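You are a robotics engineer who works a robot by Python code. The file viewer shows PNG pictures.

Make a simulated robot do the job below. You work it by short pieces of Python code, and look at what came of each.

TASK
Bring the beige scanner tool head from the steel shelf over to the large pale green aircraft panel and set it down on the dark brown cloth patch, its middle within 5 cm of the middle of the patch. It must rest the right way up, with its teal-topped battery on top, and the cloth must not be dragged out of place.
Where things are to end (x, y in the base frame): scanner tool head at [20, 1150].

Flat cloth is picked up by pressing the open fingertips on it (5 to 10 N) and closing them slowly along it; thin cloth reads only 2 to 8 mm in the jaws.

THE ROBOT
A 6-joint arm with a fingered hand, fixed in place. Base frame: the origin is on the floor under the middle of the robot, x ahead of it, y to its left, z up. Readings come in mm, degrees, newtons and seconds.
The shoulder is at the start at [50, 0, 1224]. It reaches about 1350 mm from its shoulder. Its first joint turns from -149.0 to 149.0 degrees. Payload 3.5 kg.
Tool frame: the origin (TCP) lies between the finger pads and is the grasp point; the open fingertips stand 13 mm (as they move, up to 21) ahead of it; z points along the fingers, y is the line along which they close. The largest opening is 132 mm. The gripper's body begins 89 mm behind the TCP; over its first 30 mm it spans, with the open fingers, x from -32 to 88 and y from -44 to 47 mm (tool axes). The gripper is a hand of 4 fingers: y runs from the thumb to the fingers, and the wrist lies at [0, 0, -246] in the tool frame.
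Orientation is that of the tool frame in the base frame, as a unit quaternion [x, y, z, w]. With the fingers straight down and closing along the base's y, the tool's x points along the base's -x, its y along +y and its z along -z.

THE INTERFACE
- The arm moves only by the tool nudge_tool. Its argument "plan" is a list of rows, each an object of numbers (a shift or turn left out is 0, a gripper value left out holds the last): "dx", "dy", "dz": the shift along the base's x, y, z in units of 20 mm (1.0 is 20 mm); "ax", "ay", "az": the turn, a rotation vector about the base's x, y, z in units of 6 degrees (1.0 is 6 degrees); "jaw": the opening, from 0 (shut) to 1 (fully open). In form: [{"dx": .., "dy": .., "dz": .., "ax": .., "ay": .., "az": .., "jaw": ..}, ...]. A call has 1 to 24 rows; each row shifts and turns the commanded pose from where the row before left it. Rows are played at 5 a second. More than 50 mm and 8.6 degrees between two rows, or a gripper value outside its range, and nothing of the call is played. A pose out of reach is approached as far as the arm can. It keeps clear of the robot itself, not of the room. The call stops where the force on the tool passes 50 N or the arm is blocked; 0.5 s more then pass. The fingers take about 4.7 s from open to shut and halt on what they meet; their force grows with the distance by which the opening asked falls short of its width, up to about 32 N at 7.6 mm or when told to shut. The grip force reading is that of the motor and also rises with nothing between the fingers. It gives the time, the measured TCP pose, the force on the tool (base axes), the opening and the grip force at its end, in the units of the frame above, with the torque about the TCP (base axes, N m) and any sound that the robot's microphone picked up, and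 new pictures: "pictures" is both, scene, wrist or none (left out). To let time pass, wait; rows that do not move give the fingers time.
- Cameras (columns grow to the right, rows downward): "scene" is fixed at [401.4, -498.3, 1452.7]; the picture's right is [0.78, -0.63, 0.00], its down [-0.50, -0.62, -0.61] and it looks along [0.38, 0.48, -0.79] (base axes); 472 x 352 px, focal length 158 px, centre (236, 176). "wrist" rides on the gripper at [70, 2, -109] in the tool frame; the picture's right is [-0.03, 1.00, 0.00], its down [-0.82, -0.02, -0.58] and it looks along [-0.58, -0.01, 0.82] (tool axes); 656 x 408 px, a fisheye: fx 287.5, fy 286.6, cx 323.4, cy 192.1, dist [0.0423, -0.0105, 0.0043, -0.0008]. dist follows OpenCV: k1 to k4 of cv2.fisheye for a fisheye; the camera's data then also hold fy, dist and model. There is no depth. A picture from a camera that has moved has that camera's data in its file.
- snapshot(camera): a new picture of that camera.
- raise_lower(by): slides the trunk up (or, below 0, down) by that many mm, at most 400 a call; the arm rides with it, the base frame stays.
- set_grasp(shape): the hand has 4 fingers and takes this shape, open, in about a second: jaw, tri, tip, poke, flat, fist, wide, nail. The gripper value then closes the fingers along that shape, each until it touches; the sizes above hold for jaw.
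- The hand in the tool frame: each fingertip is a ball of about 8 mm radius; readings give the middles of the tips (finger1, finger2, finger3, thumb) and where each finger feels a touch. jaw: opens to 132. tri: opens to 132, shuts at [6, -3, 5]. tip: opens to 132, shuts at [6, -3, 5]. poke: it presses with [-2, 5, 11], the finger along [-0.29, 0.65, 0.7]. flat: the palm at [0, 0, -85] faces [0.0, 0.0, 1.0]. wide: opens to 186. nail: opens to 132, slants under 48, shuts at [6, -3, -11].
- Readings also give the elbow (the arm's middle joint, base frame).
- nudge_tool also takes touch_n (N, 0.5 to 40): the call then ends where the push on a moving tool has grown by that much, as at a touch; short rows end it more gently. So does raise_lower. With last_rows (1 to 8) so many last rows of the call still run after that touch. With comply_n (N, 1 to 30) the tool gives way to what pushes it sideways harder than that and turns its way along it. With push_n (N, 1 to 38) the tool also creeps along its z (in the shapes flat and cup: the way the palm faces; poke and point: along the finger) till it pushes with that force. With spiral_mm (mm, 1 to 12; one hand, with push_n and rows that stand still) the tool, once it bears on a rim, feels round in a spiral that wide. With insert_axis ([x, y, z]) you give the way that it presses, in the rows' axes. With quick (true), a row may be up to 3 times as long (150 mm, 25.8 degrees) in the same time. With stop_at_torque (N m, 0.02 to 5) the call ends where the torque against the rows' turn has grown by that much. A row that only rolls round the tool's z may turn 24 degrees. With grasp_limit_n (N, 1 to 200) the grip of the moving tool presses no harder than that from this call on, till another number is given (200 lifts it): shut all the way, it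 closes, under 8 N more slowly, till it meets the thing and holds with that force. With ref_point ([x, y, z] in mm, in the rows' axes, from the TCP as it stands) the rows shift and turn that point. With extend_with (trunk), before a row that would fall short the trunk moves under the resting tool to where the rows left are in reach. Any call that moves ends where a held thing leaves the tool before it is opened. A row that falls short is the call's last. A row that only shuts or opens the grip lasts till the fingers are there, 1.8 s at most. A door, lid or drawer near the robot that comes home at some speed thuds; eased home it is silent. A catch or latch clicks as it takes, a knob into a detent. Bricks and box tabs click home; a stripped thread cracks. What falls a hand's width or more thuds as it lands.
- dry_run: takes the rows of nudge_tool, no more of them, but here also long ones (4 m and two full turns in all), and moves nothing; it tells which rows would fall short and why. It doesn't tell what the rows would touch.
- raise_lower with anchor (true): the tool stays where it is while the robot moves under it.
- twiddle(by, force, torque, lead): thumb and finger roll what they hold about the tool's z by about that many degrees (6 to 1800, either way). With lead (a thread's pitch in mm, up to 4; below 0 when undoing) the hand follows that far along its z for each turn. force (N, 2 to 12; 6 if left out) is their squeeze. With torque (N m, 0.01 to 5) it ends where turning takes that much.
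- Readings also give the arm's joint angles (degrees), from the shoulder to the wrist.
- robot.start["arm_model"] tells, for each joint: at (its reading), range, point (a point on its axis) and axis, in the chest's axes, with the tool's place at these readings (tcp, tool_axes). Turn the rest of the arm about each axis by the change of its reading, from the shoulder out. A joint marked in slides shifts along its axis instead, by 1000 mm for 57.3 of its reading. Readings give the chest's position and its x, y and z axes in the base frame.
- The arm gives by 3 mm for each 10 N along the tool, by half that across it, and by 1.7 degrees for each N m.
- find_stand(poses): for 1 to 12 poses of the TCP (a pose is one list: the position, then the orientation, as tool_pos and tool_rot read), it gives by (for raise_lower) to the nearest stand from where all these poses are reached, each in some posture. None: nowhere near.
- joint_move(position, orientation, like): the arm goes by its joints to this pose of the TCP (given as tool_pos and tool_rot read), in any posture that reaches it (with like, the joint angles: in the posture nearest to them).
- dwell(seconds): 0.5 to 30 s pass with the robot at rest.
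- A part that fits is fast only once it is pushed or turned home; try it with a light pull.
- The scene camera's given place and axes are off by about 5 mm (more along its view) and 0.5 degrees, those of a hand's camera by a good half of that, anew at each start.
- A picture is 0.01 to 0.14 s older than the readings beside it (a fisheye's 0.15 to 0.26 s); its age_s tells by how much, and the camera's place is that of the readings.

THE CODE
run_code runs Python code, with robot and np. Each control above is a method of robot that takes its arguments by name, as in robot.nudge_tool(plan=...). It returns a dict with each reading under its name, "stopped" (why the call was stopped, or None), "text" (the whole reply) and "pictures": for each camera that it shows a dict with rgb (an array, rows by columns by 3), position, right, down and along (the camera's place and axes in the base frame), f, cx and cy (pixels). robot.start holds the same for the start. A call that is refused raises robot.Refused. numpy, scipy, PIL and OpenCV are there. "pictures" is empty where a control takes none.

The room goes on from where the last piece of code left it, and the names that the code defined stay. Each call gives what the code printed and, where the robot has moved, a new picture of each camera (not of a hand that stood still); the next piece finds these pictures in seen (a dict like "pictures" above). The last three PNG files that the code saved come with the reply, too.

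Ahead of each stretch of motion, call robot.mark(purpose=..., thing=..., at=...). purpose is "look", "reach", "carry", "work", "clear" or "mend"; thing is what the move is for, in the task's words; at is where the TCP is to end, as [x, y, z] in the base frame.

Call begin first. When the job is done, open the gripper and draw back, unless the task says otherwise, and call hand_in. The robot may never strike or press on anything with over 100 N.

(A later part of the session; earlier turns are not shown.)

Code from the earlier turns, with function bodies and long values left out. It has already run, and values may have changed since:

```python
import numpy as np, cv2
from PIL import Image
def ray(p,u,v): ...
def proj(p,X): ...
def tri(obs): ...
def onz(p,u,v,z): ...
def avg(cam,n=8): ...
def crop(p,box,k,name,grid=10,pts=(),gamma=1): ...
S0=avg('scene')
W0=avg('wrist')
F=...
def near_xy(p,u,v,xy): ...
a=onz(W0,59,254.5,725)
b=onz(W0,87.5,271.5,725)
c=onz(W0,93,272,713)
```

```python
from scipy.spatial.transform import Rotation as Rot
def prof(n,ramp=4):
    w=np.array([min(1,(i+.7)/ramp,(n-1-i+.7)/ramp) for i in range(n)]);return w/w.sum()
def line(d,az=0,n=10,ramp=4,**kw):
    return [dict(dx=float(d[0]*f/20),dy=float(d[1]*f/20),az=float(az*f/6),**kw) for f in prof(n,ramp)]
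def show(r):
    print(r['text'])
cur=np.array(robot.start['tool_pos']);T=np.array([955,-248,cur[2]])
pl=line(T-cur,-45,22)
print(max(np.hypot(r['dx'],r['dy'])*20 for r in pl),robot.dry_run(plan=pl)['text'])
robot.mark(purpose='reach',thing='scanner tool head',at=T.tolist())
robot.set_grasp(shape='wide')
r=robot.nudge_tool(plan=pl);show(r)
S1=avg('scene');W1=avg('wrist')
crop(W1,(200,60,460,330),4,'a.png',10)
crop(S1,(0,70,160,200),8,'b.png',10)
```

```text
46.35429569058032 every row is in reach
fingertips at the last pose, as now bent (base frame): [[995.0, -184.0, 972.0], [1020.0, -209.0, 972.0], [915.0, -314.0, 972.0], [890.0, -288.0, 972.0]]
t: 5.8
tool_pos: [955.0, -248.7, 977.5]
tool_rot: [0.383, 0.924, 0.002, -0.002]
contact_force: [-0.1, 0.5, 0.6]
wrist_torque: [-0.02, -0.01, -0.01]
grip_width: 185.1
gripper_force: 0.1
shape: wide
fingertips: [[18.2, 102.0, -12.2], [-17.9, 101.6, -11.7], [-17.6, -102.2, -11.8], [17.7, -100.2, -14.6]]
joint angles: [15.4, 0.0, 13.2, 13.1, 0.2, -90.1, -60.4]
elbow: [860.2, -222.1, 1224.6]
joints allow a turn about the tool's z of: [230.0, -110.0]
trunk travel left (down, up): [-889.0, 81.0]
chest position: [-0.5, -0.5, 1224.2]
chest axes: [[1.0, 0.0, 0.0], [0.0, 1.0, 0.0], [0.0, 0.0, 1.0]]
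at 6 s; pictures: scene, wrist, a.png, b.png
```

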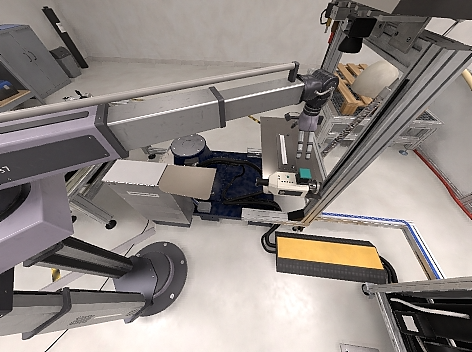

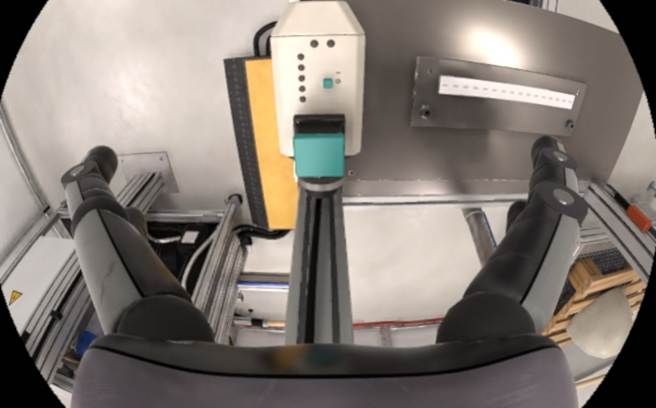

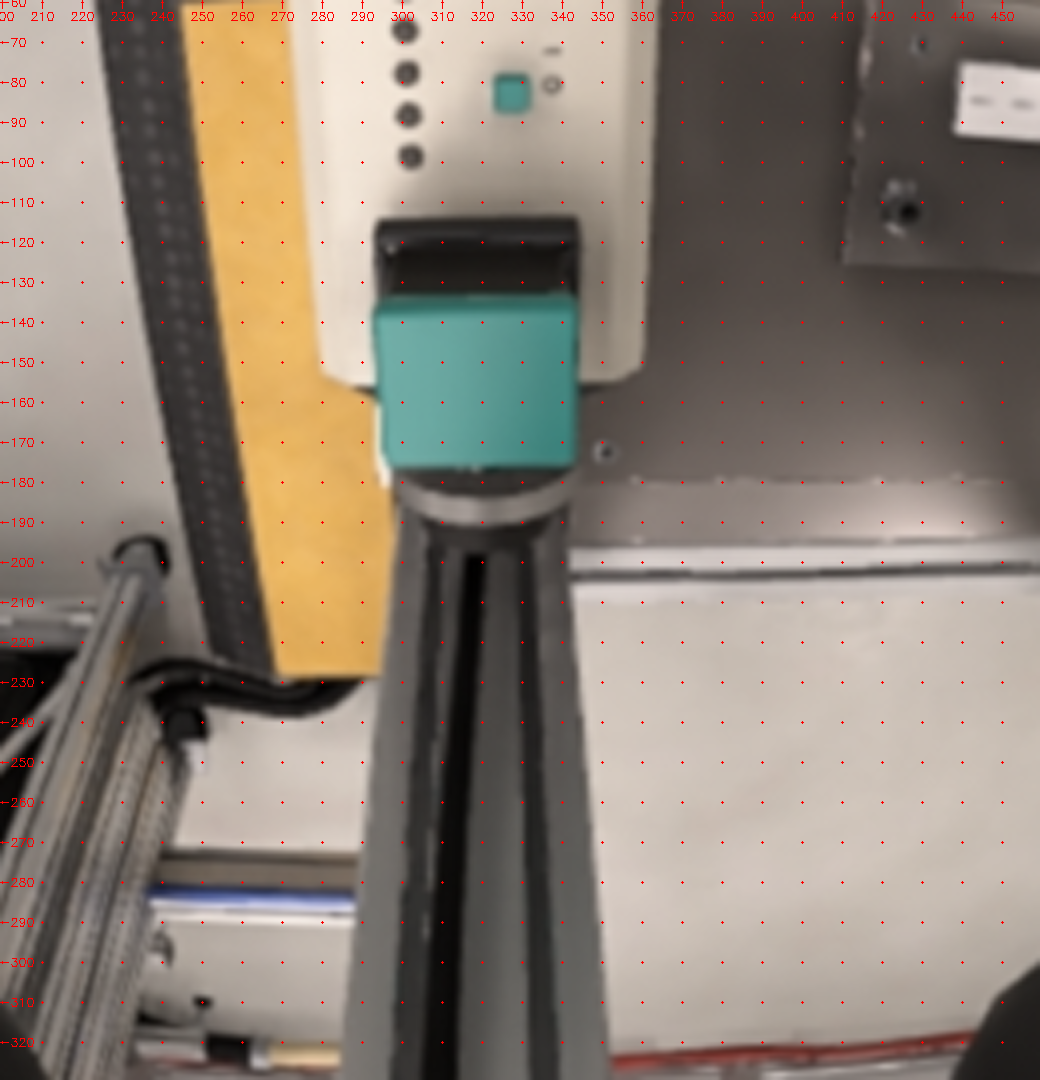

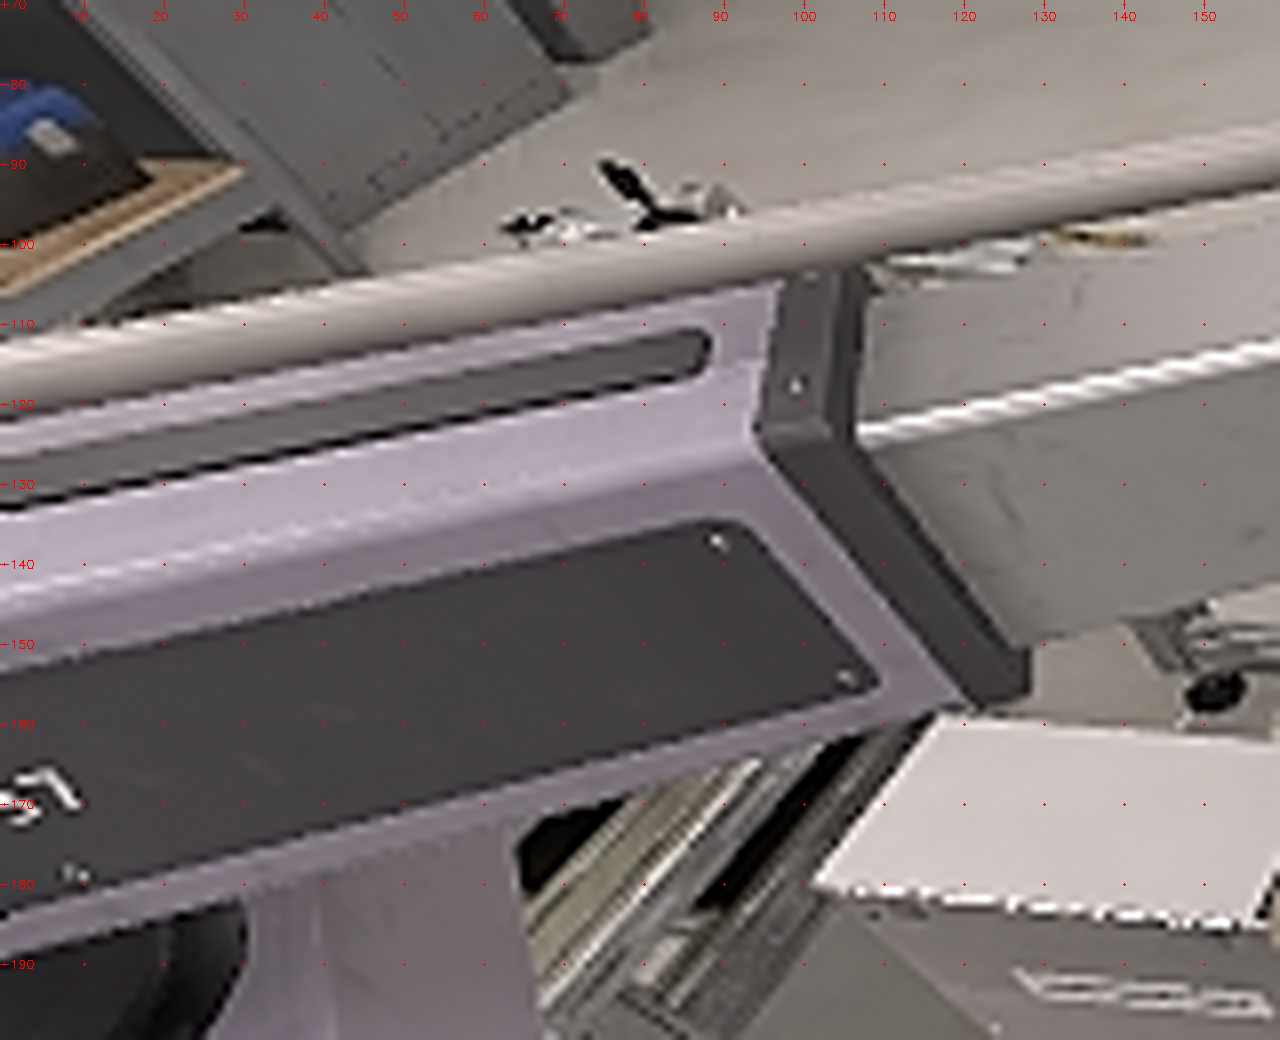

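```python
crop(W1,(250,0,390,200),6,'a.png',10)
crop(S1,(270,90,340,200),10,'b.png',10)
F={'btn':((287.3,176.3),(74.5,276),(327.3,82.8)),'teal_fl_far':((299,167.5),(69.5,300.5),(343.5,137)),'teal_fl_near':((300.2,177),(52.8,290.3),(293,137.5)),
'led1':((278.4,175.5),(77.8,268.8),(331,43.3)),'led2':((278.6,178.3),(72.3,265),(314.3,43.3))}
for k,(a,b,c) in F.items(): print(k,tri([(S0,*a),(W1,*c)]),tri([(W0,*b),(W1,*c)]))
print({k:v for k,v in W1.items() if k!='rgb'})
```

```text
btn (array([ 967.7, -253.8,  744.3]), [0.9, 0.9]) (array([ 967.5, -258.6,  723.7]), [3.9, 3.9])
teal_fl_far (array([1011. , -275.1,  807.3]), [2.5, 2.5]) (array([1015.9, -281.7,  781.6]), [2.9, 2.9])
teal_fl_near (array([ 974.5, -316.4,  795.7]), [1.7, 1.7]) (array([ 972.9, -321.5,  784.8]), [3.5, 3.5])
led1 (array([ 938. , -216.5,  738.2]), [0.2, 0.2]) (array([ 935.8, -219.9,  719.3]), [4.5, 4.5])
led2 (array([ 924.3, -230.1,  737.2]), [0.6, 0.6]) (array([ 921.5, -233.6,  719.3]), [4.1, 4.1])
{'position': array([ 907.5, -198.2, 1086.3]), 'right': array([0.7246, 0.6892, 0.0022]), 'down': array([ 0.5634, -0.5942,  0.574 ]), 'along': array([ 0.3969, -0.4146, -0.8188]), 'f': 287.5, 'cx': 323.4, 'cy': 192.1, 'fy': 286.6, 'dist': array([ 0.0423, -0.0105,  0.0043, -0.0008]), 'model': 'fisheye', 'age_s': 0.239}
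at 6 s; pictures: a.png, b.png
```

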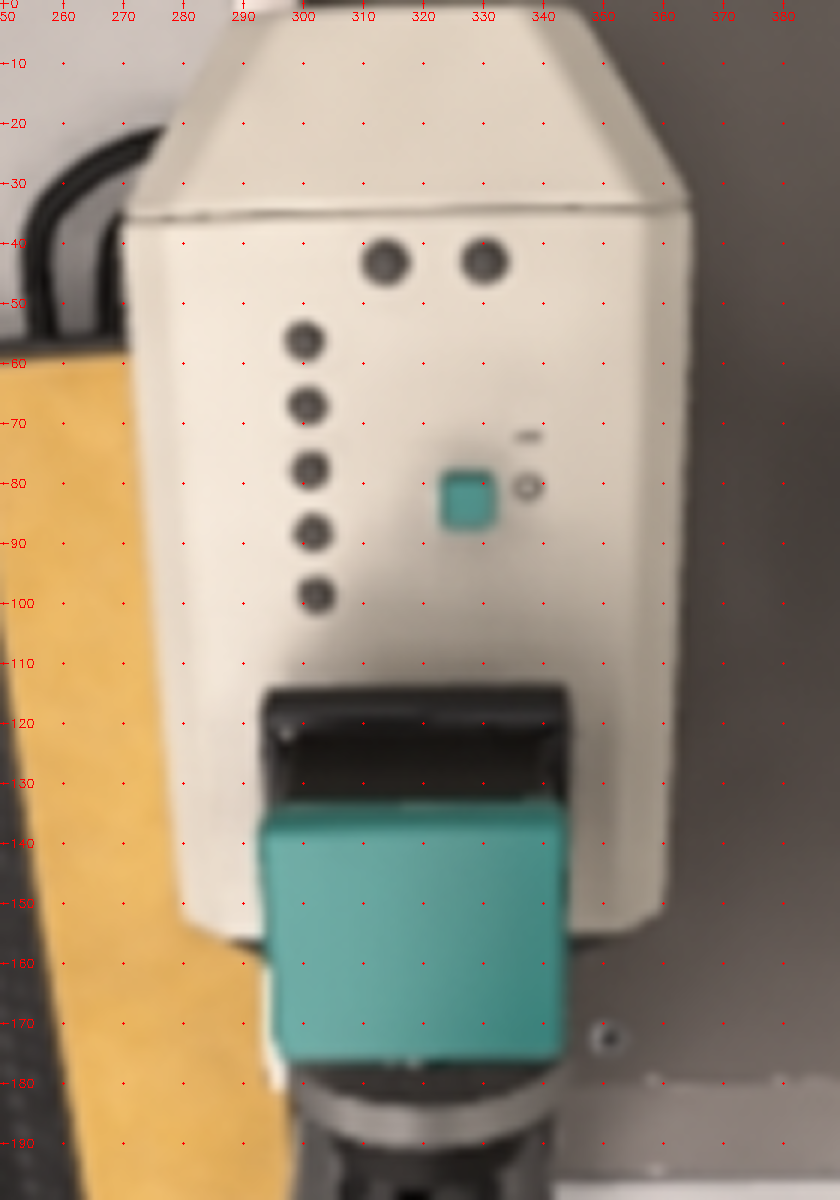

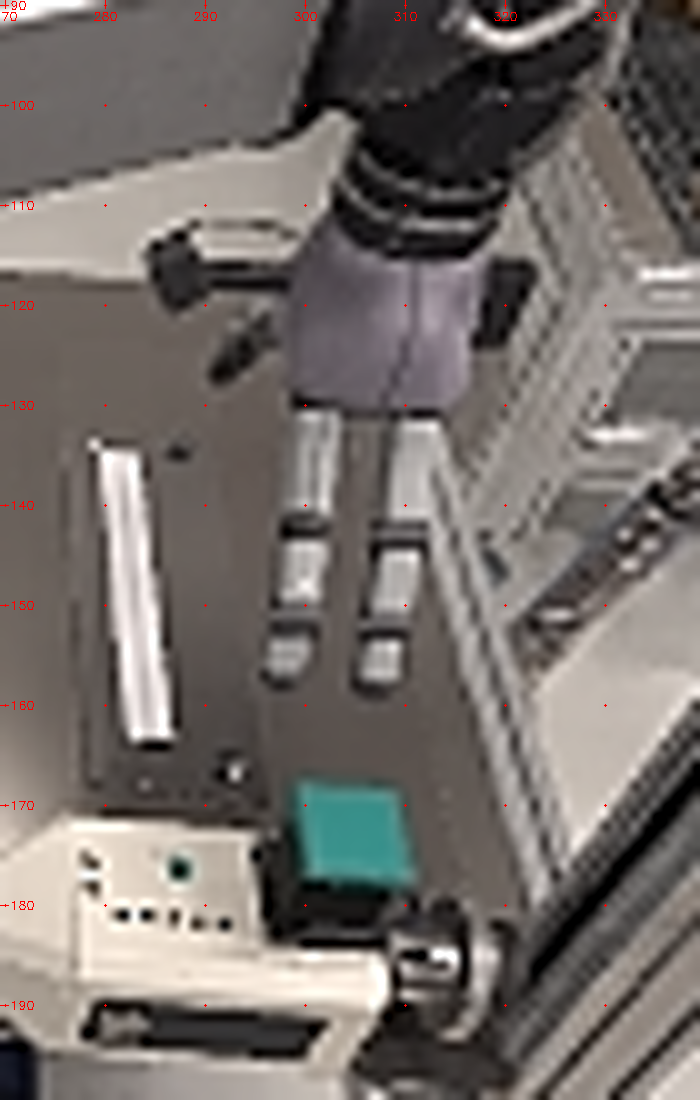

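```python
robot.mark(purpose='reach',thing='scanner tool head',at=[955,-248,828])
r=robot.raise_lower(by=-150);show(r)
S2=avg('scene');W2=avg('wrist')
crop(W2,(220,0,420,290),4,'a.png',10)
crop(S2,(0,70,160,200),8,'b.png',10)
crop(S2,(245,130,335,210),12,'c.png',5)
```

```text
t: 8.0
tool_pos: [954.7, -248.3, 827.3]
tool_rot: [0.382, 0.924, 0.001, 0.0]
contact_force: [0.0, 0.2, -0.1]
wrist_torque: [-0.01, 0.0, 0.02]
grip_width: 185.1
gripper_force: 0.0
shape: wide
fingertips: [[18.2, 102.0, -12.2], [-17.9, 101.6, -11.7], [-17.6, -102.2, -11.8], [17.7, -100.2, -14.6]]
joint angles: [15.4, 0.0, 13.2, 13.1, 0.1, -90.1, -60.5]
elbow: [856.5, -221.3, 1072.2]
trunk travel left (down, up): [-739.0, 231.0]
chest position: [-0.1, -0.2, 1074.5]
chest axes: [[1.0, 0.0, 0.0001], [0.0, 1.0, 0.0], [-0.0001, 0.0, 1.0]]
at 8 s; pictures: scene, wrist, a.png, b.png, c.png
```

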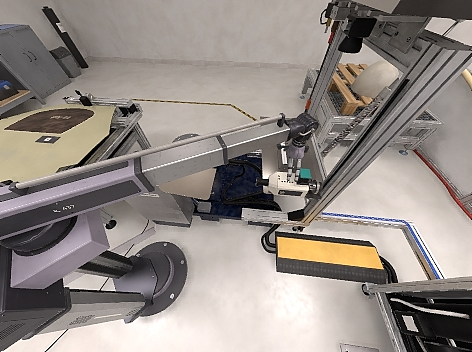

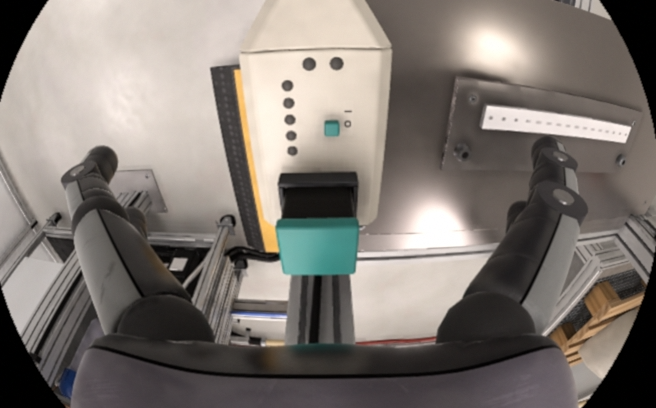

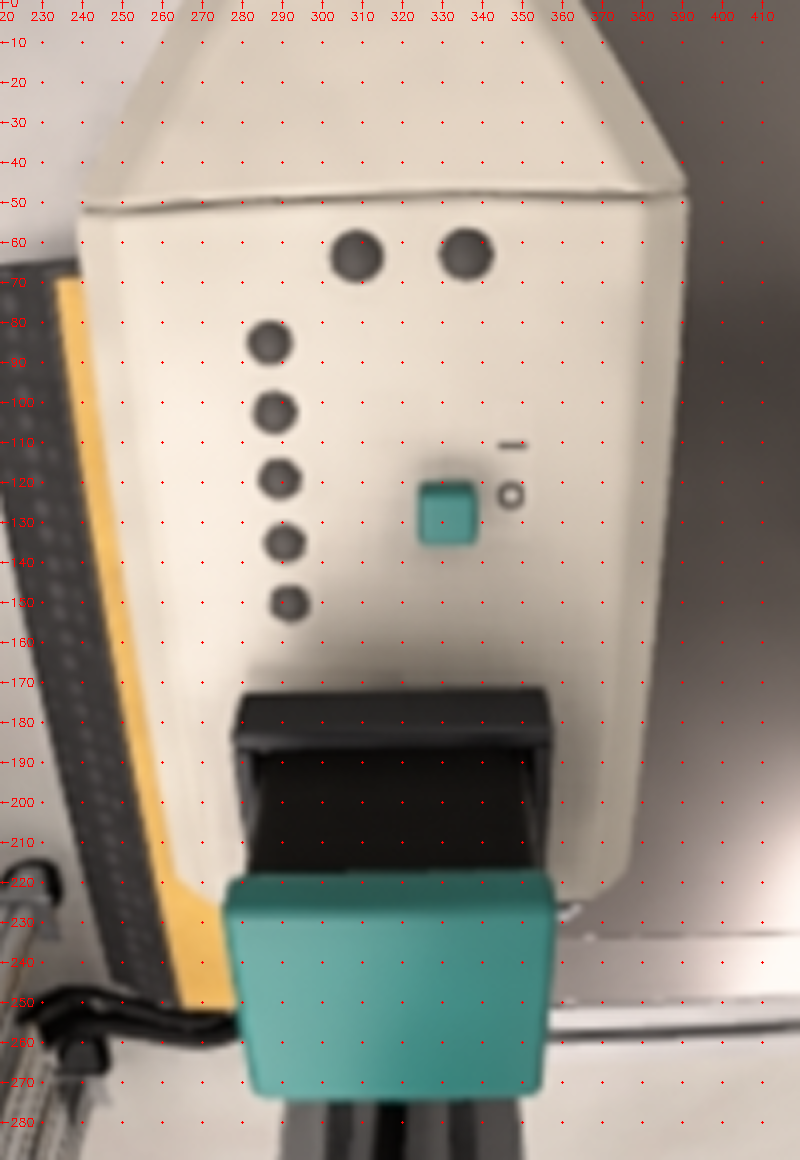

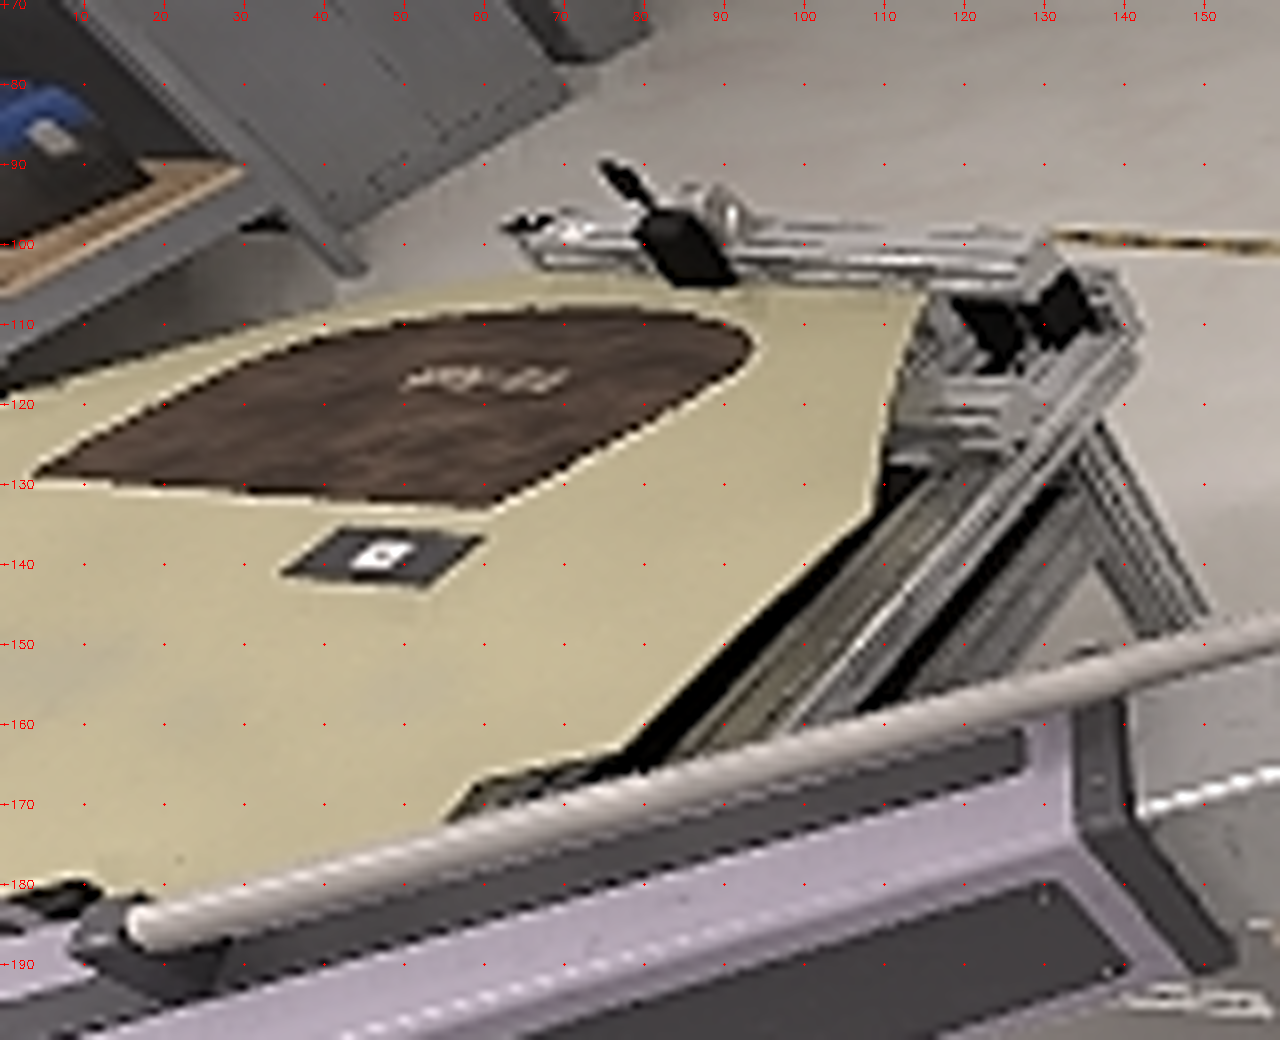

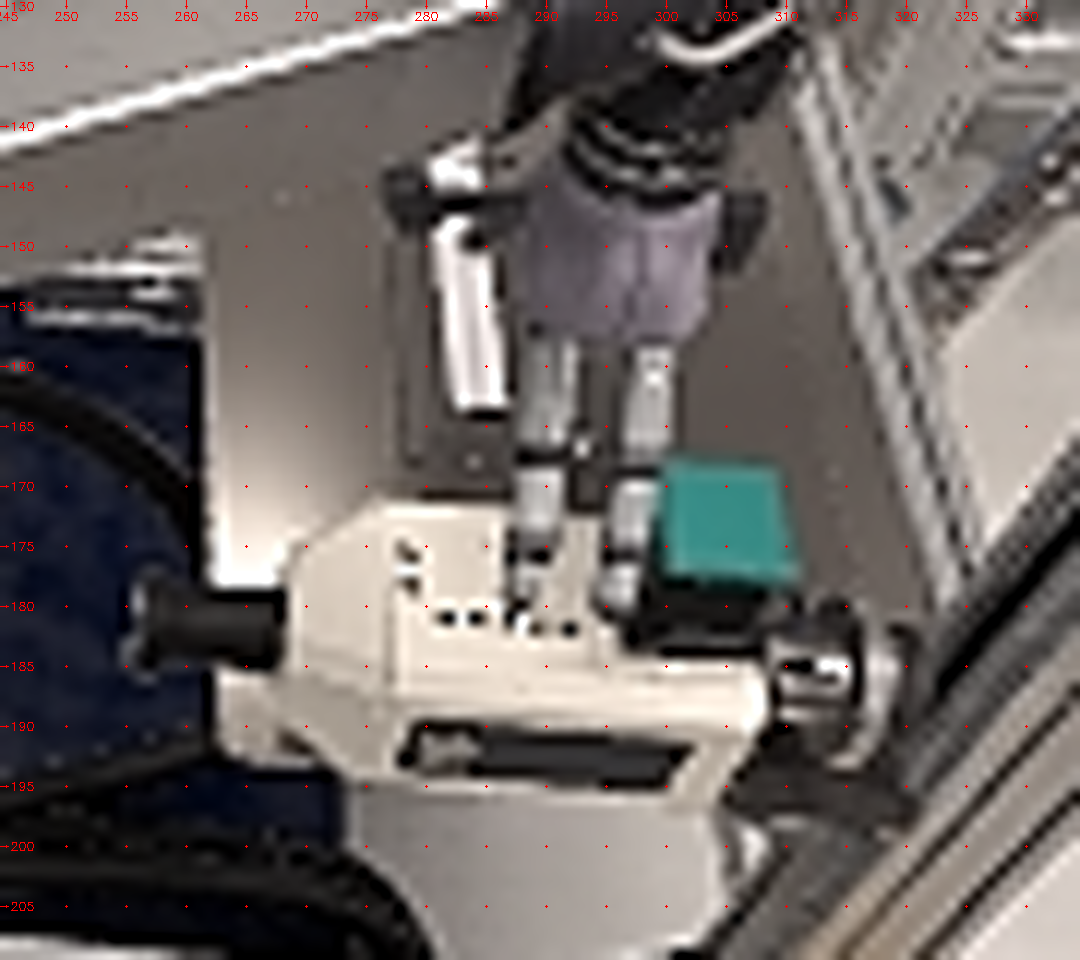

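```python
from scipy.optimize import least_squares
def corr(p,x):
    q=dict(p);R=np.stack([p['right'],p['down'],p['along']],1);R2=R@Rot.from_rotvec(np.radians(x[3:])).as_matrix()
    q['position']=p['position']+R@x[:3];q['right'],q['down'],q['along']=R2.T;return q
P={'S':S0,'W0':W0,'W1':W1,'W2':W2}
O={'btn':{'S':(287.3,176.3),'W0':(74.5,276),'W1':(327.4,83.2),'W2':(331.3,129)},
'tealR':{'S':(299,167.5),'W0':(69.5,300.5),'W1':(344,137),'W2':(358,226)},
'tealL':{'S':(300.2,177),'W0':(52.8,290.3),'W1':(293,138),'W2':(275.5,227.5)},
'tealRb':{'S':(309,168.3),'W1':(343.5,176),'W2':(355,273.5)},
'tealLb':{'S':(311,177.7),'W1':(296,176),'W2':(282.5,273.5)},
'led1':{'S':(278.4,175.5),'W0':(77.8,268.8),'W1':(330.2,43),'W2':(336,63)},
'led2':{'S':(278.6,178.3),'W0':(72.3,265),'W1':(313.7,43.2),'W2':(308.5,63.5)},
'd1':{'S':(281.7,181),'W1':(300.2,56.3),'W2':(287,85)},
'd5':{'S':(292,181.9),'W1':(302.2,98.6),'W2':(291.8,150.3)},
'shL':{'W1':(270,36),'W2':(239,52)},'shR':{'W1':(364.8,34),'W2':(391.5,48),'W0':(93,272)},
'rL':{'W1':(279.7,152),'W2':(263.5,218.5)},'rR':{'W1':(360,151),'W2':(376.3,217)},
'baseL':{'W1':(293.3,114.3),'W2':(280,172.7)},'baseR':{'W1':(343.7,113.7),'W2':(356,171.5)},
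'lens':{'S':(255.8,181.7),'W0':(87.8,231.7)},
'bolt':{'S':(292.5,166.6),'W1':(426,112),'W2':(463.5,153)},
'strip':{'S':(282.3,163.6),'W1':(439.5,74.7),'W2':(486,105)},
'plate':{'W1':(410.5,125),'W2':(442,169)},
'cab':{'S':(167,164),'W0':(176,64)},'tray':{'S':(215.5,168),'W0':(108,195)},'disc':{'S':(188,144),'W0':(362,155)}}
names=list(O)
def tipw(pos,q,t): return np.array(pos)+Rot.from_quat(q).apply(t)
K=[(tipw([955,-248.7,977.5],[.383,.924,.002,-.002],[17.7,-100.2,-14.6]),(297.8,156.7)),(tipw([955,-248.7,977.5],[.383,.924,.002,-.002],[-17.6,-102.2,-11.8]),(307.5,157.3))]
def res(x):
    C={k:corr(p,x[:6] if k=='S' else x[6:12]) for k,p in P.items()};e=[]
    for i,n in enumerate(names):
        for k,uv in O[n].items(): e+=list((proj(C[k],x[12+3*i:15+3*i])-uv)/.6)
    for X,uv in K: e+=list((proj(C['S'],X)-uv)/.8)
    e+=list(x[:6]/[4,4,7,.4,.4,.4])+list(x[6:12]/[2,2,3,.25,.25,.25]);return np.array(e)
x0=np.concatenate([np.zeros(12)]+[tri([(P[k],*uv) for k,uv in O[n].items()])[0] for n in names])
so=least_squares(res,x0,loss='soft_l1');x=so.x;print(x[:12].round(2),np.abs(res(x)).max(),res(x).std())
xs,xw=x[:6],x[6:12]
U=np.array([1,-1,0])/2**.5;V=np.array([1,1,0])/2**.5;tc=np.array(r['tool_pos'])
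def loc(X): return np.round([(X-tc)@U,(X-tc)@V,X[2]],1)
for i,n in enumerate(names): X=x[12+3*i:15+3*i];print(n,X.round(1),loc(X))
Sc=corr(S0,xs)
for n,(u,v,z) in {'flange':(319,186,675)}.items(): print(n,loc(onz(Sc,u,v,z)))
def onplane(p,u,v,X0,n):
    o,d=ray(p,u,v);return o+d*((X0-o)@n)/(d@n)
for n,uv in {'win tl':(279,189.7),'win tr':(302.7,191.3),'win br':(300,195.3),'win bl':(277.5,193.5),'bot r':(302.5,197)}.items(): print(n,loc(onplane(Sc,*uv,tc-60*V,V)))
```

```text
[ 0.5   3.67  5.02 -0.43 -0.02 -0.11 -1.25  0.24  0.47 -0.23  0.09 -0.37] 1.4650628022943115 0.44342463918694985
btn [ 970.8 -258.5  728.5] [ 18.6   4.1 728.5]
tealR [1016.9 -280.1  787.7] [ 66.5  21.5 787.7]
tealL [ 975.6 -320.5  789.1] [ 65.8 -36.3 789.1]
tealRb [1053.1 -315.8  789.8] [117.3  21.9 789.8]
tealLb [1011.2 -357.   789.5] [116.8 -36.9 789.5]
led1 [ 937.9 -220.   723.3] [-31.9   8.1 723.3]
led2 [ 923.8 -234.   723.4] [-31.9 -11.7 723.4]
d1 [ 923.1 -257.   723.5] [-16.1 -28.5 723.5]
d5 [ 962.2 -296.3  723.6] [ 39.3 -28.6 723.6]
shL [ 877.8 -265.2  709.7] [-42.4 -66.3 709.7]
shR [ 961.2 -182.   709.1] [-42.3  51.5 709.1]
rL [ 994.1 -381.4  713.6] [122.  -66.2 713.6]
rR [1077.7 -299.6  712.2] [123.2  50.7 712.2]
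baseL [ 968.8 -320.3  723.6] [ 60.9 -40.9 723.6]
baseR [1016.3 -273.8  722.6] [ 61.6  25.5 722.6]
lens [ 838.9 -144.9  671.5] [-155.    -8.7  671.5]
bolt [1136.2 -188.6  638.5] [ 86.1 170.6 638.5]
strip [1096.5 -133.3  647.1] [ 18.9 181.6 647.1]
plate [1136.9 -223.   636.6] [110.9 146.8 636.6]
cab [476.6 271.7 717. ] [-705.8   29.7  717. ]
tray [688.3  55.6 721.3] [-403.3   26.5  721.3]
disc [717.3 546.5 547. ] [-729.9  394.2  547. ]
flange [212.1  -3.6 675. ]
win tl [-23.6 -60.  681.8]
win tr [106.6 -60.  688. ]
win br [105.7 -60.  643.6]
win bl [-23.3 -60.  639.9]
bot r [125.3 -60.  627.6]
at 8 s; pictures: none, as the robot has not moved
```

```python
def toolcam(p,pos,q):
    R=Rot.from_quat(q).as_matrix();c=corr(p,xw);d=dict(c)
    d['position']=R.T@(c['position']-np.array(pos))
    for k in('right','down','along'): d[k]=R.T@c[k]
    return d
T0=toolcam(W0,robot.start['tool_pos'],robot.start['tool_rot']);T2=toolcam(W2,r['tool_pos'],r['tool_rot'])
def ortho(T,xp,name=None,k=4):
    ys=np.arange(-120,120,1/k);zs=np.arange(-100,30,1/k)
    Y,Z=np.meshgrid(ys,zs);D=np.stack([np.full_like(Y,xp),Y,Z],-1)-T['position']
    x_,y_,z_=D@T['right'],D@T['down'],D@T['along'];rr=np.hypot(x_,y_);th=np.arctan2(rr,z_);kk=T['dist']
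    td=th*(1+kk[0]*th**2+kk[1]*th**4+kk[2]*th**6+kk[3]*th**8)
    im=cv2.remap(T['rgb'],(T['cx']+T['f']*td*x_/rr).astype('f'),(T['cy']+T['fy']*td*y_/rr).astype('f'),cv2.INTER_CUBIC)
    im=(255*(im/255.)**.6).astype(np.uint8)
    for y in range(-120,120,10):
        for z in range(-100,30,10): cv2.circle(im,((y+120)*k,(z+100)*k),1,(255,0,0),-1)
        if y%20==0: cv2.putText(im,str(y),((y+120)*k-10,12),0,.4,(255,0,0))
    for z in range(-90,30,10): cv2.putText(im,str(z),(2,(z+100)*k+4),0,.4,(255,0,0))
    return im
Image.fromarray(np.vstack([ortho(T0,18),ortho(T2,18)])).save('a.png')
```

```text
at 8 s; pictures: a.png
```

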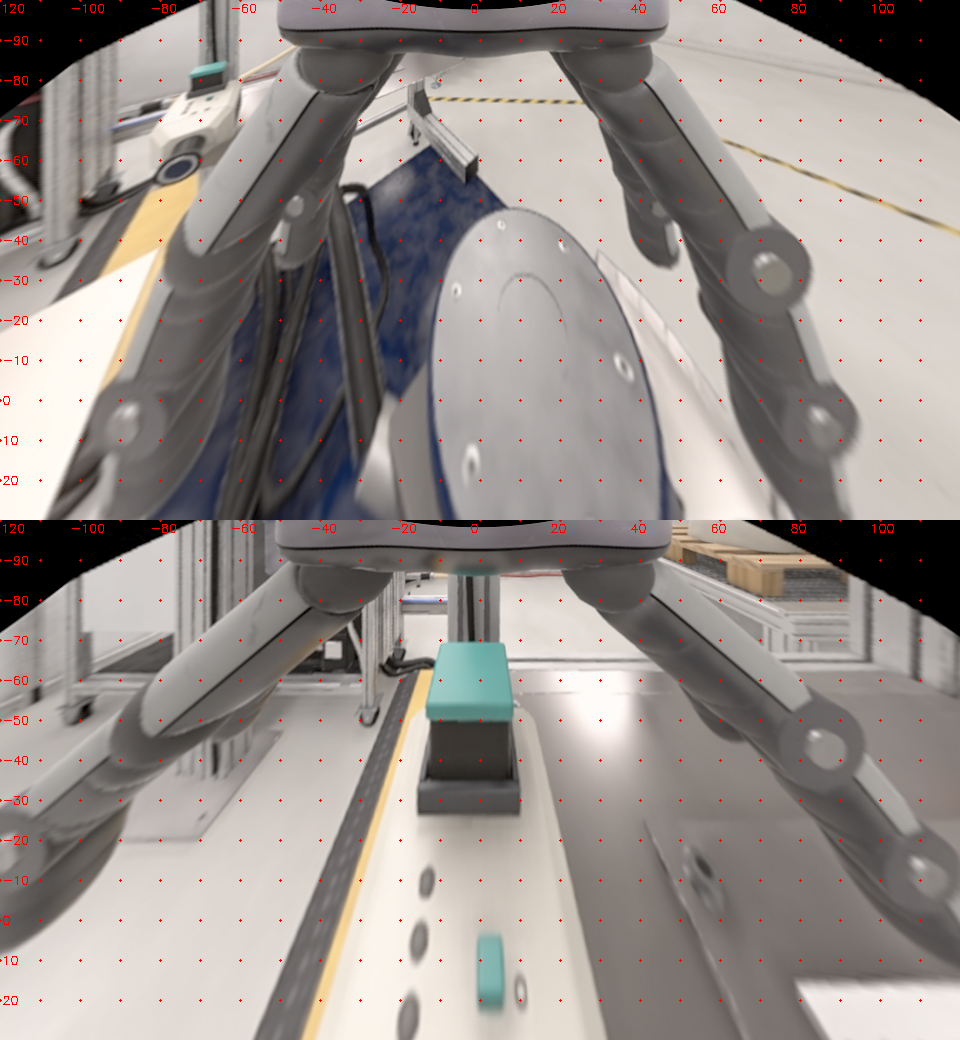

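```python
G=tc+27*U-7*V;G[2]=701
robot.mark(purpose='reach',thing='scanner tool head',at=G.round(0).tolist())
r=robot.nudge_tool(plan=line(G-tc,0,3,2));print(r['tool_pos'],loc(np.array(r['tool_pos'])))
r=robot.raise_lower(by=float(G[2]-r['tool_pos'][2]),touch_n=4);show(r)
S3=avg('scene');W3=avg('wrist')
crop(W3,(60,0,600,408),2,'a.png',20)
crop(S3,(245,140,335,215),12,'c.png',5)
```

```text
[968.2, -273.4, 827.0] [ 27.3  -8.2 827. ]
t: 17.5
tool_pos: [969.4, -273.7, 700.9]
tool_rot: [0.383, 0.924, 0.001, 0.0]
contact_force: [0.4, 0.2, -0.4]
wrist_torque: [0.0, 0.0, 0.0]
grip_width: 185.1
gripper_force: 0.0
shape: wide
fingertips: [[18.2, 102.0, -12.2], [-17.9, 101.6, -11.7], [-17.6, -102.2, -11.8], [17.7, -100.2, -14.6]]
joint angles: [16.6, 0.0, 13.8, 13.7, 0.1, -90.1, -61.6]
elbow: [874.4, -245.5, 944.0]
trunk travel left (down, up): [-613.0, 357.0]
chest position: [-0.9, 0.5, 948.0]
chest axes: [[1.0, 0.0, 0.0], [0.0, 1.0, 0.0], [0.0, 0.0, 1.0]]
at 17 s; pictures: scene, wrist, a.png, c.png
```

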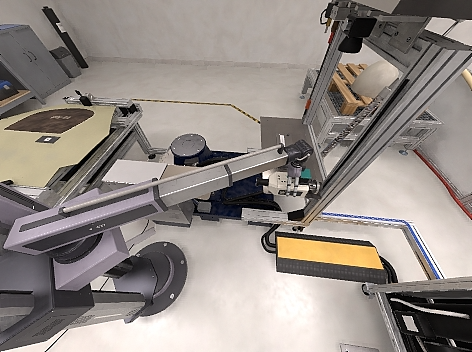

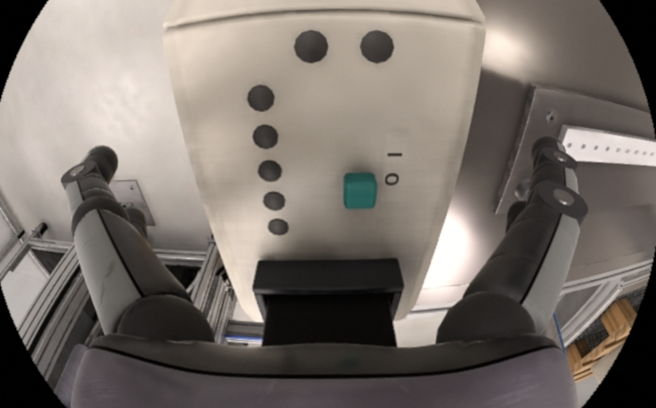

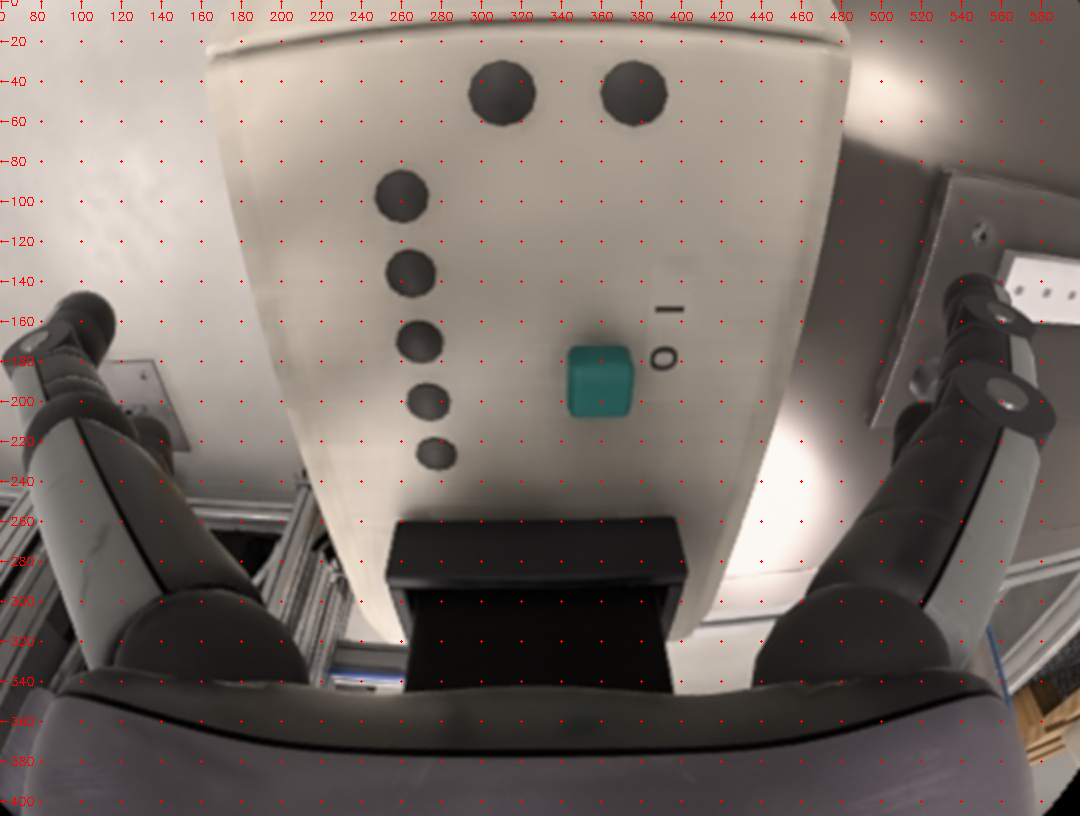

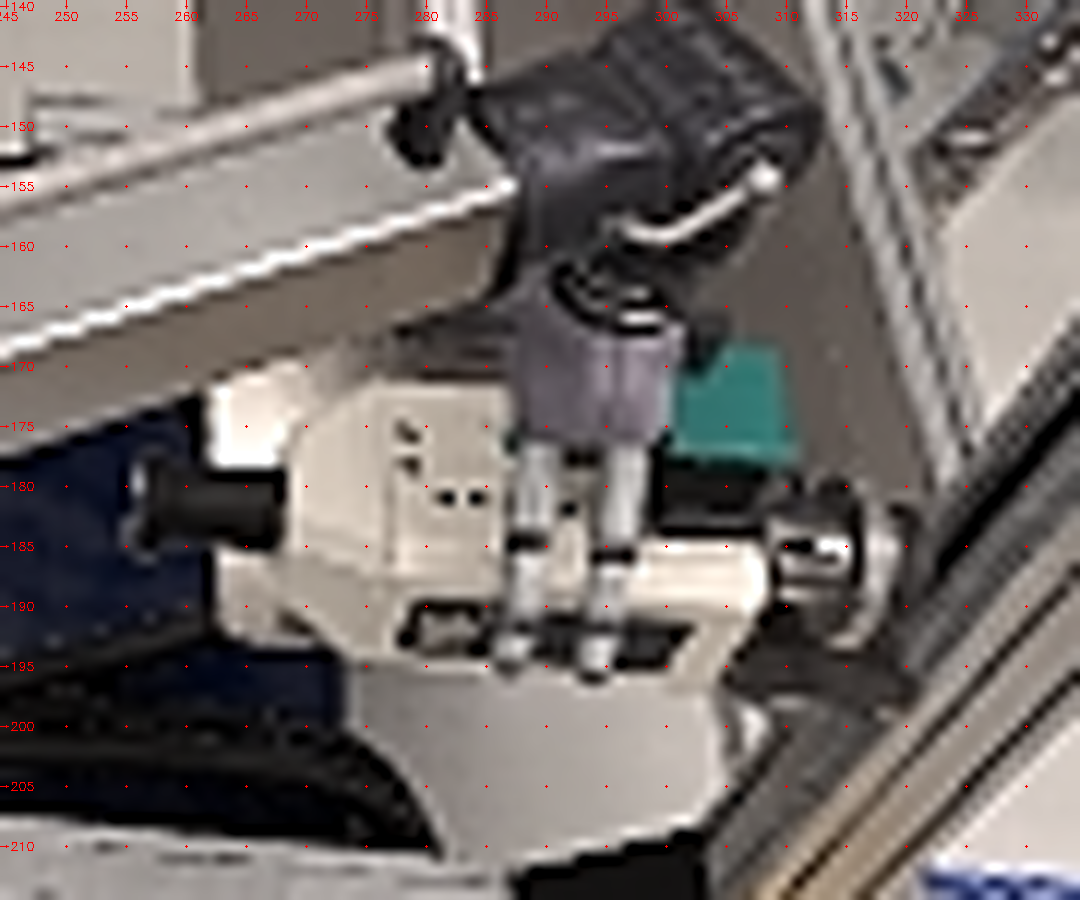

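```python
robot.mark(purpose='reach',thing='scanner tool head',at=r['tool_pos'])
r3=r
r=robot.nudge_tool(plan=[{'jaw':0.68},{'jaw':0.0},{'jaw':0.0},{'jaw':0.0}]);show(r)
W4=avg('wrist',4);r4=r
```

```text
t: 20.1
tool_pos: [969.5, -273.6, 701.3]
tool_rot: [0.382, 0.924, 0.002, 0.001]
contact_force: [1.2, 0.3, 4.3]
mean force: [0.3, 0.34, 0.91]
wrist_torque: [0.06, -0.06, -0.05]
grip_width: 120.9
gripper_force: 32.6
shape: wide
fingertips: [[18.4, 66.4, 7.2], [-18.3, 65.6, 6.5], [-18.3, -65.3, 7.5], [17.1, -64.7, 6.8]]
touch: [[18.1, 61.9, 7.3], [-17.5, 61.8, 7.3], [-18.0, -60.7, 7.6], [18.3, -60.5, 3.7]]
joint angles: [16.6, 0.0, 13.7, 13.7, 0.3, -90.0, -61.6]
elbow: [874.4, -245.5, 944.0]
joints allow a turn about the tool's z of: [230.0, -110.0]
trunk travel left (down, up): [-613.0, 357.0]
chest position: [-1.2, 0.6, 948.0]
chest axes: [[1.0, 0.0, 0.0003], [0.0, 1.0, -0.0001], [-0.0003, 0.0001, 1.0]]
at 20 s; pictures: scene, wrist
```

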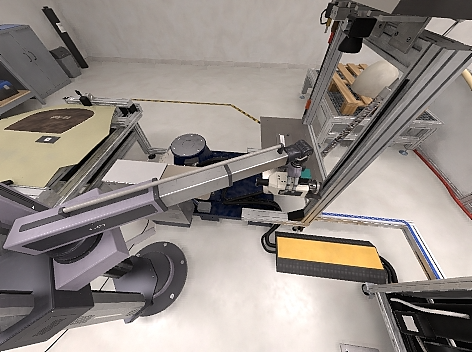

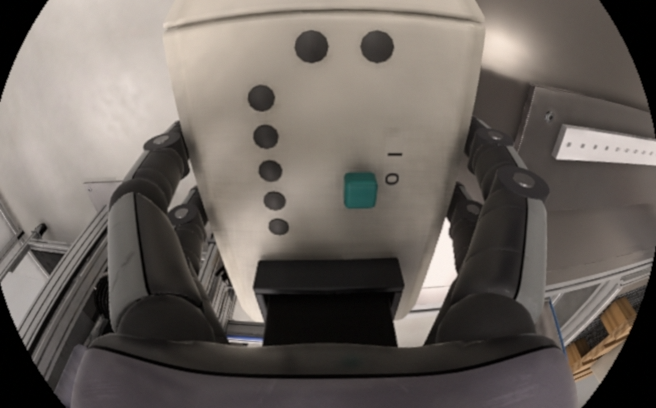

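```python
robot.mark(purpose='carry',thing='scanner tool head',at=[969,-274,950])
r=robot.raise_lower(by=15);show(r)
W5=avg('wrist',4);r5=r
```

```text
t: 21.3
tool_pos: [970.0, -273.0, 719.4]
tool_rot: [0.382, 0.924, 0.002, -0.002]
contact_force: [-1.0, 0.5, -7.0]
wrist_torque: [0.12, 0.04, -0.07]
grip_width: 120.3
gripper_force: 31.7
shape: wide
fingertips: [[17.7, 65.4, 7.6], [-16.7, 63.6, 7.3], [-17.7, -64.5, 6.1], [17.5, -64.9, 8.0]]
touch: [[17.8, 60.4, 4.8], [-17.8, 59.6, 6.2], [-18.2, -59.6, 6.8], [18.7, -59.8, 3.7]]
joint angles: [16.6, 0.0, 13.8, 13.7, 0.3, -90.2, -61.6]
elbow: [872.3, -247.1, 967.8]
trunk travel left (down, up): [-628.0, 342.0]
chest position: [0.9, -1.2, 969.0]
chest axes: [[1.0, 0.0, -0.0011], [0.0, 1.0, 0.0003], [0.0011, -0.0003, 1.0]]
at 21 s; pictures: scene, wrist
```

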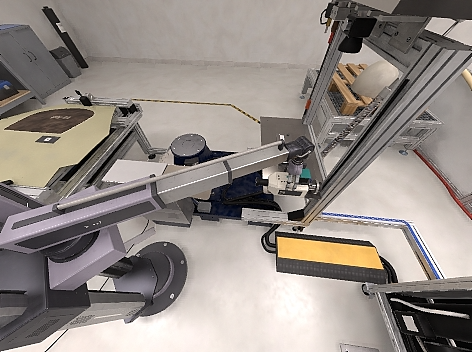

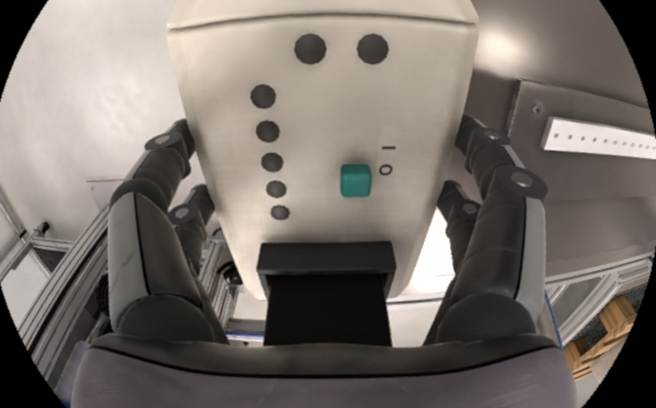

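```python
def dots(p,guess):
    g=cv2.cvtColor(p['rgb'],cv2.COLOR_RGB2GRAY).astype(float);out=[]
    for (u,v) in guess:
        u=int(round(u));v=int(round(v));R=24
        sub=g[max(v-R,0):v+R,u-R:u+R];th=(g[v,u]+np.percentile(sub,80))/2
        n,lab=cv2.connectedComponents((sub<th).astype(np.uint8));m=lab==lab[v-max(v-R,0),R]
        yy,xx=np.nonzero(m);out.append((xx.mean()+u-R,yy.mean()+max(v-R,0)))
    return np.array(out)
TC=T2
d4=dots(W4,[(311,46),(377,46),(261,97),(265,136),(270,171),(274,200),(278,226)])
ztop=-(723.4-701.3)
M=np.array([onz(TC,u,v,ztop) for u,v in d4]);print(M)
def inhand(p,guess):
    d=dots(p,guess)
    f=lambda x:np.concatenate([proj(TC,Rot.from_rotvec(np.radians(x[3:])).apply(m)+x[:3])-uv for m,uv in zip(M,d)])
    s=least_squares(f,np.zeros(6));print('shift',s.x[:3].round(1),'rot',s.x[3:].round(1),'rms',s.fun.std().round(2));return d
d5=inhand(W5,[(310,48),(373,48),(263,96),(267,131),(272,162),(276,189),(280,212)])
r=robot.dwell(seconds=0.5);show(r)
W6=avg('wrist',2);d6=inhand(W6,d5)
S6=avg('scene',4);crop(S6,(245,140,335,215),12,'c.png',5)
```

```text
[[ 58.8  -3.8 -22.1]
 [ 58.9  15.4 -22.1]
 [ 43.5 -20.2 -22.1]
 [ 30.  -20.2 -22.1]
 [ 16.7 -20.3 -22.1]
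 [  3.2 -20.2 -22.1]
 [-14.  -16.8 -22.1]]
shift [-0.1  0.6  7.4] rot [-3.6  2.7  0.2] rms 0.46
t: 22.0
tool_pos: [968.1, -272.8, 725.1]
tool_rot: [0.383, 0.924, 0.001, 0.008]
contact_force: [3.2, 0.3, 47.3]
mean force: [3.53, 0.4, 42.72]
wrist_torque: [0.02, -0.06, -0.05]
grip_width: 111.5
gripper_force: 9.3
shape: wide
fingertips: [[17.7, 56.9, 8.1], [-18.7, 55.9, 7.8], [-18.4, -56.7, 7.7], [18.3, -59.0, 8.5]]
touch: [[17.0, 53.6, 12.5], [-17.8, 52.9, 11.7], [-17.4, -53.7, 12.1], [18.5, -55.4, 11.8]]
joint angles: [16.5, 0.0, 13.7, 13.6, 0.0, -89.3, -61.5]
elbow: [871.4, -243.0, 969.0]
trunk travel left (down, up): [-628.0, 342.0]
chest position: [-3.9, 0.6, 967.4]
chest axes: [[1.0, 0.0, 0.0039], [0.0, 1.0, -0.0012], [-0.0039, 0.0012, 1.0]]
shift [-0.4 -9.7  8.2] rot [29.  -2.8 -0.7] rms 2.9
at 22 s; pictures: scene, wrist, c.png
```

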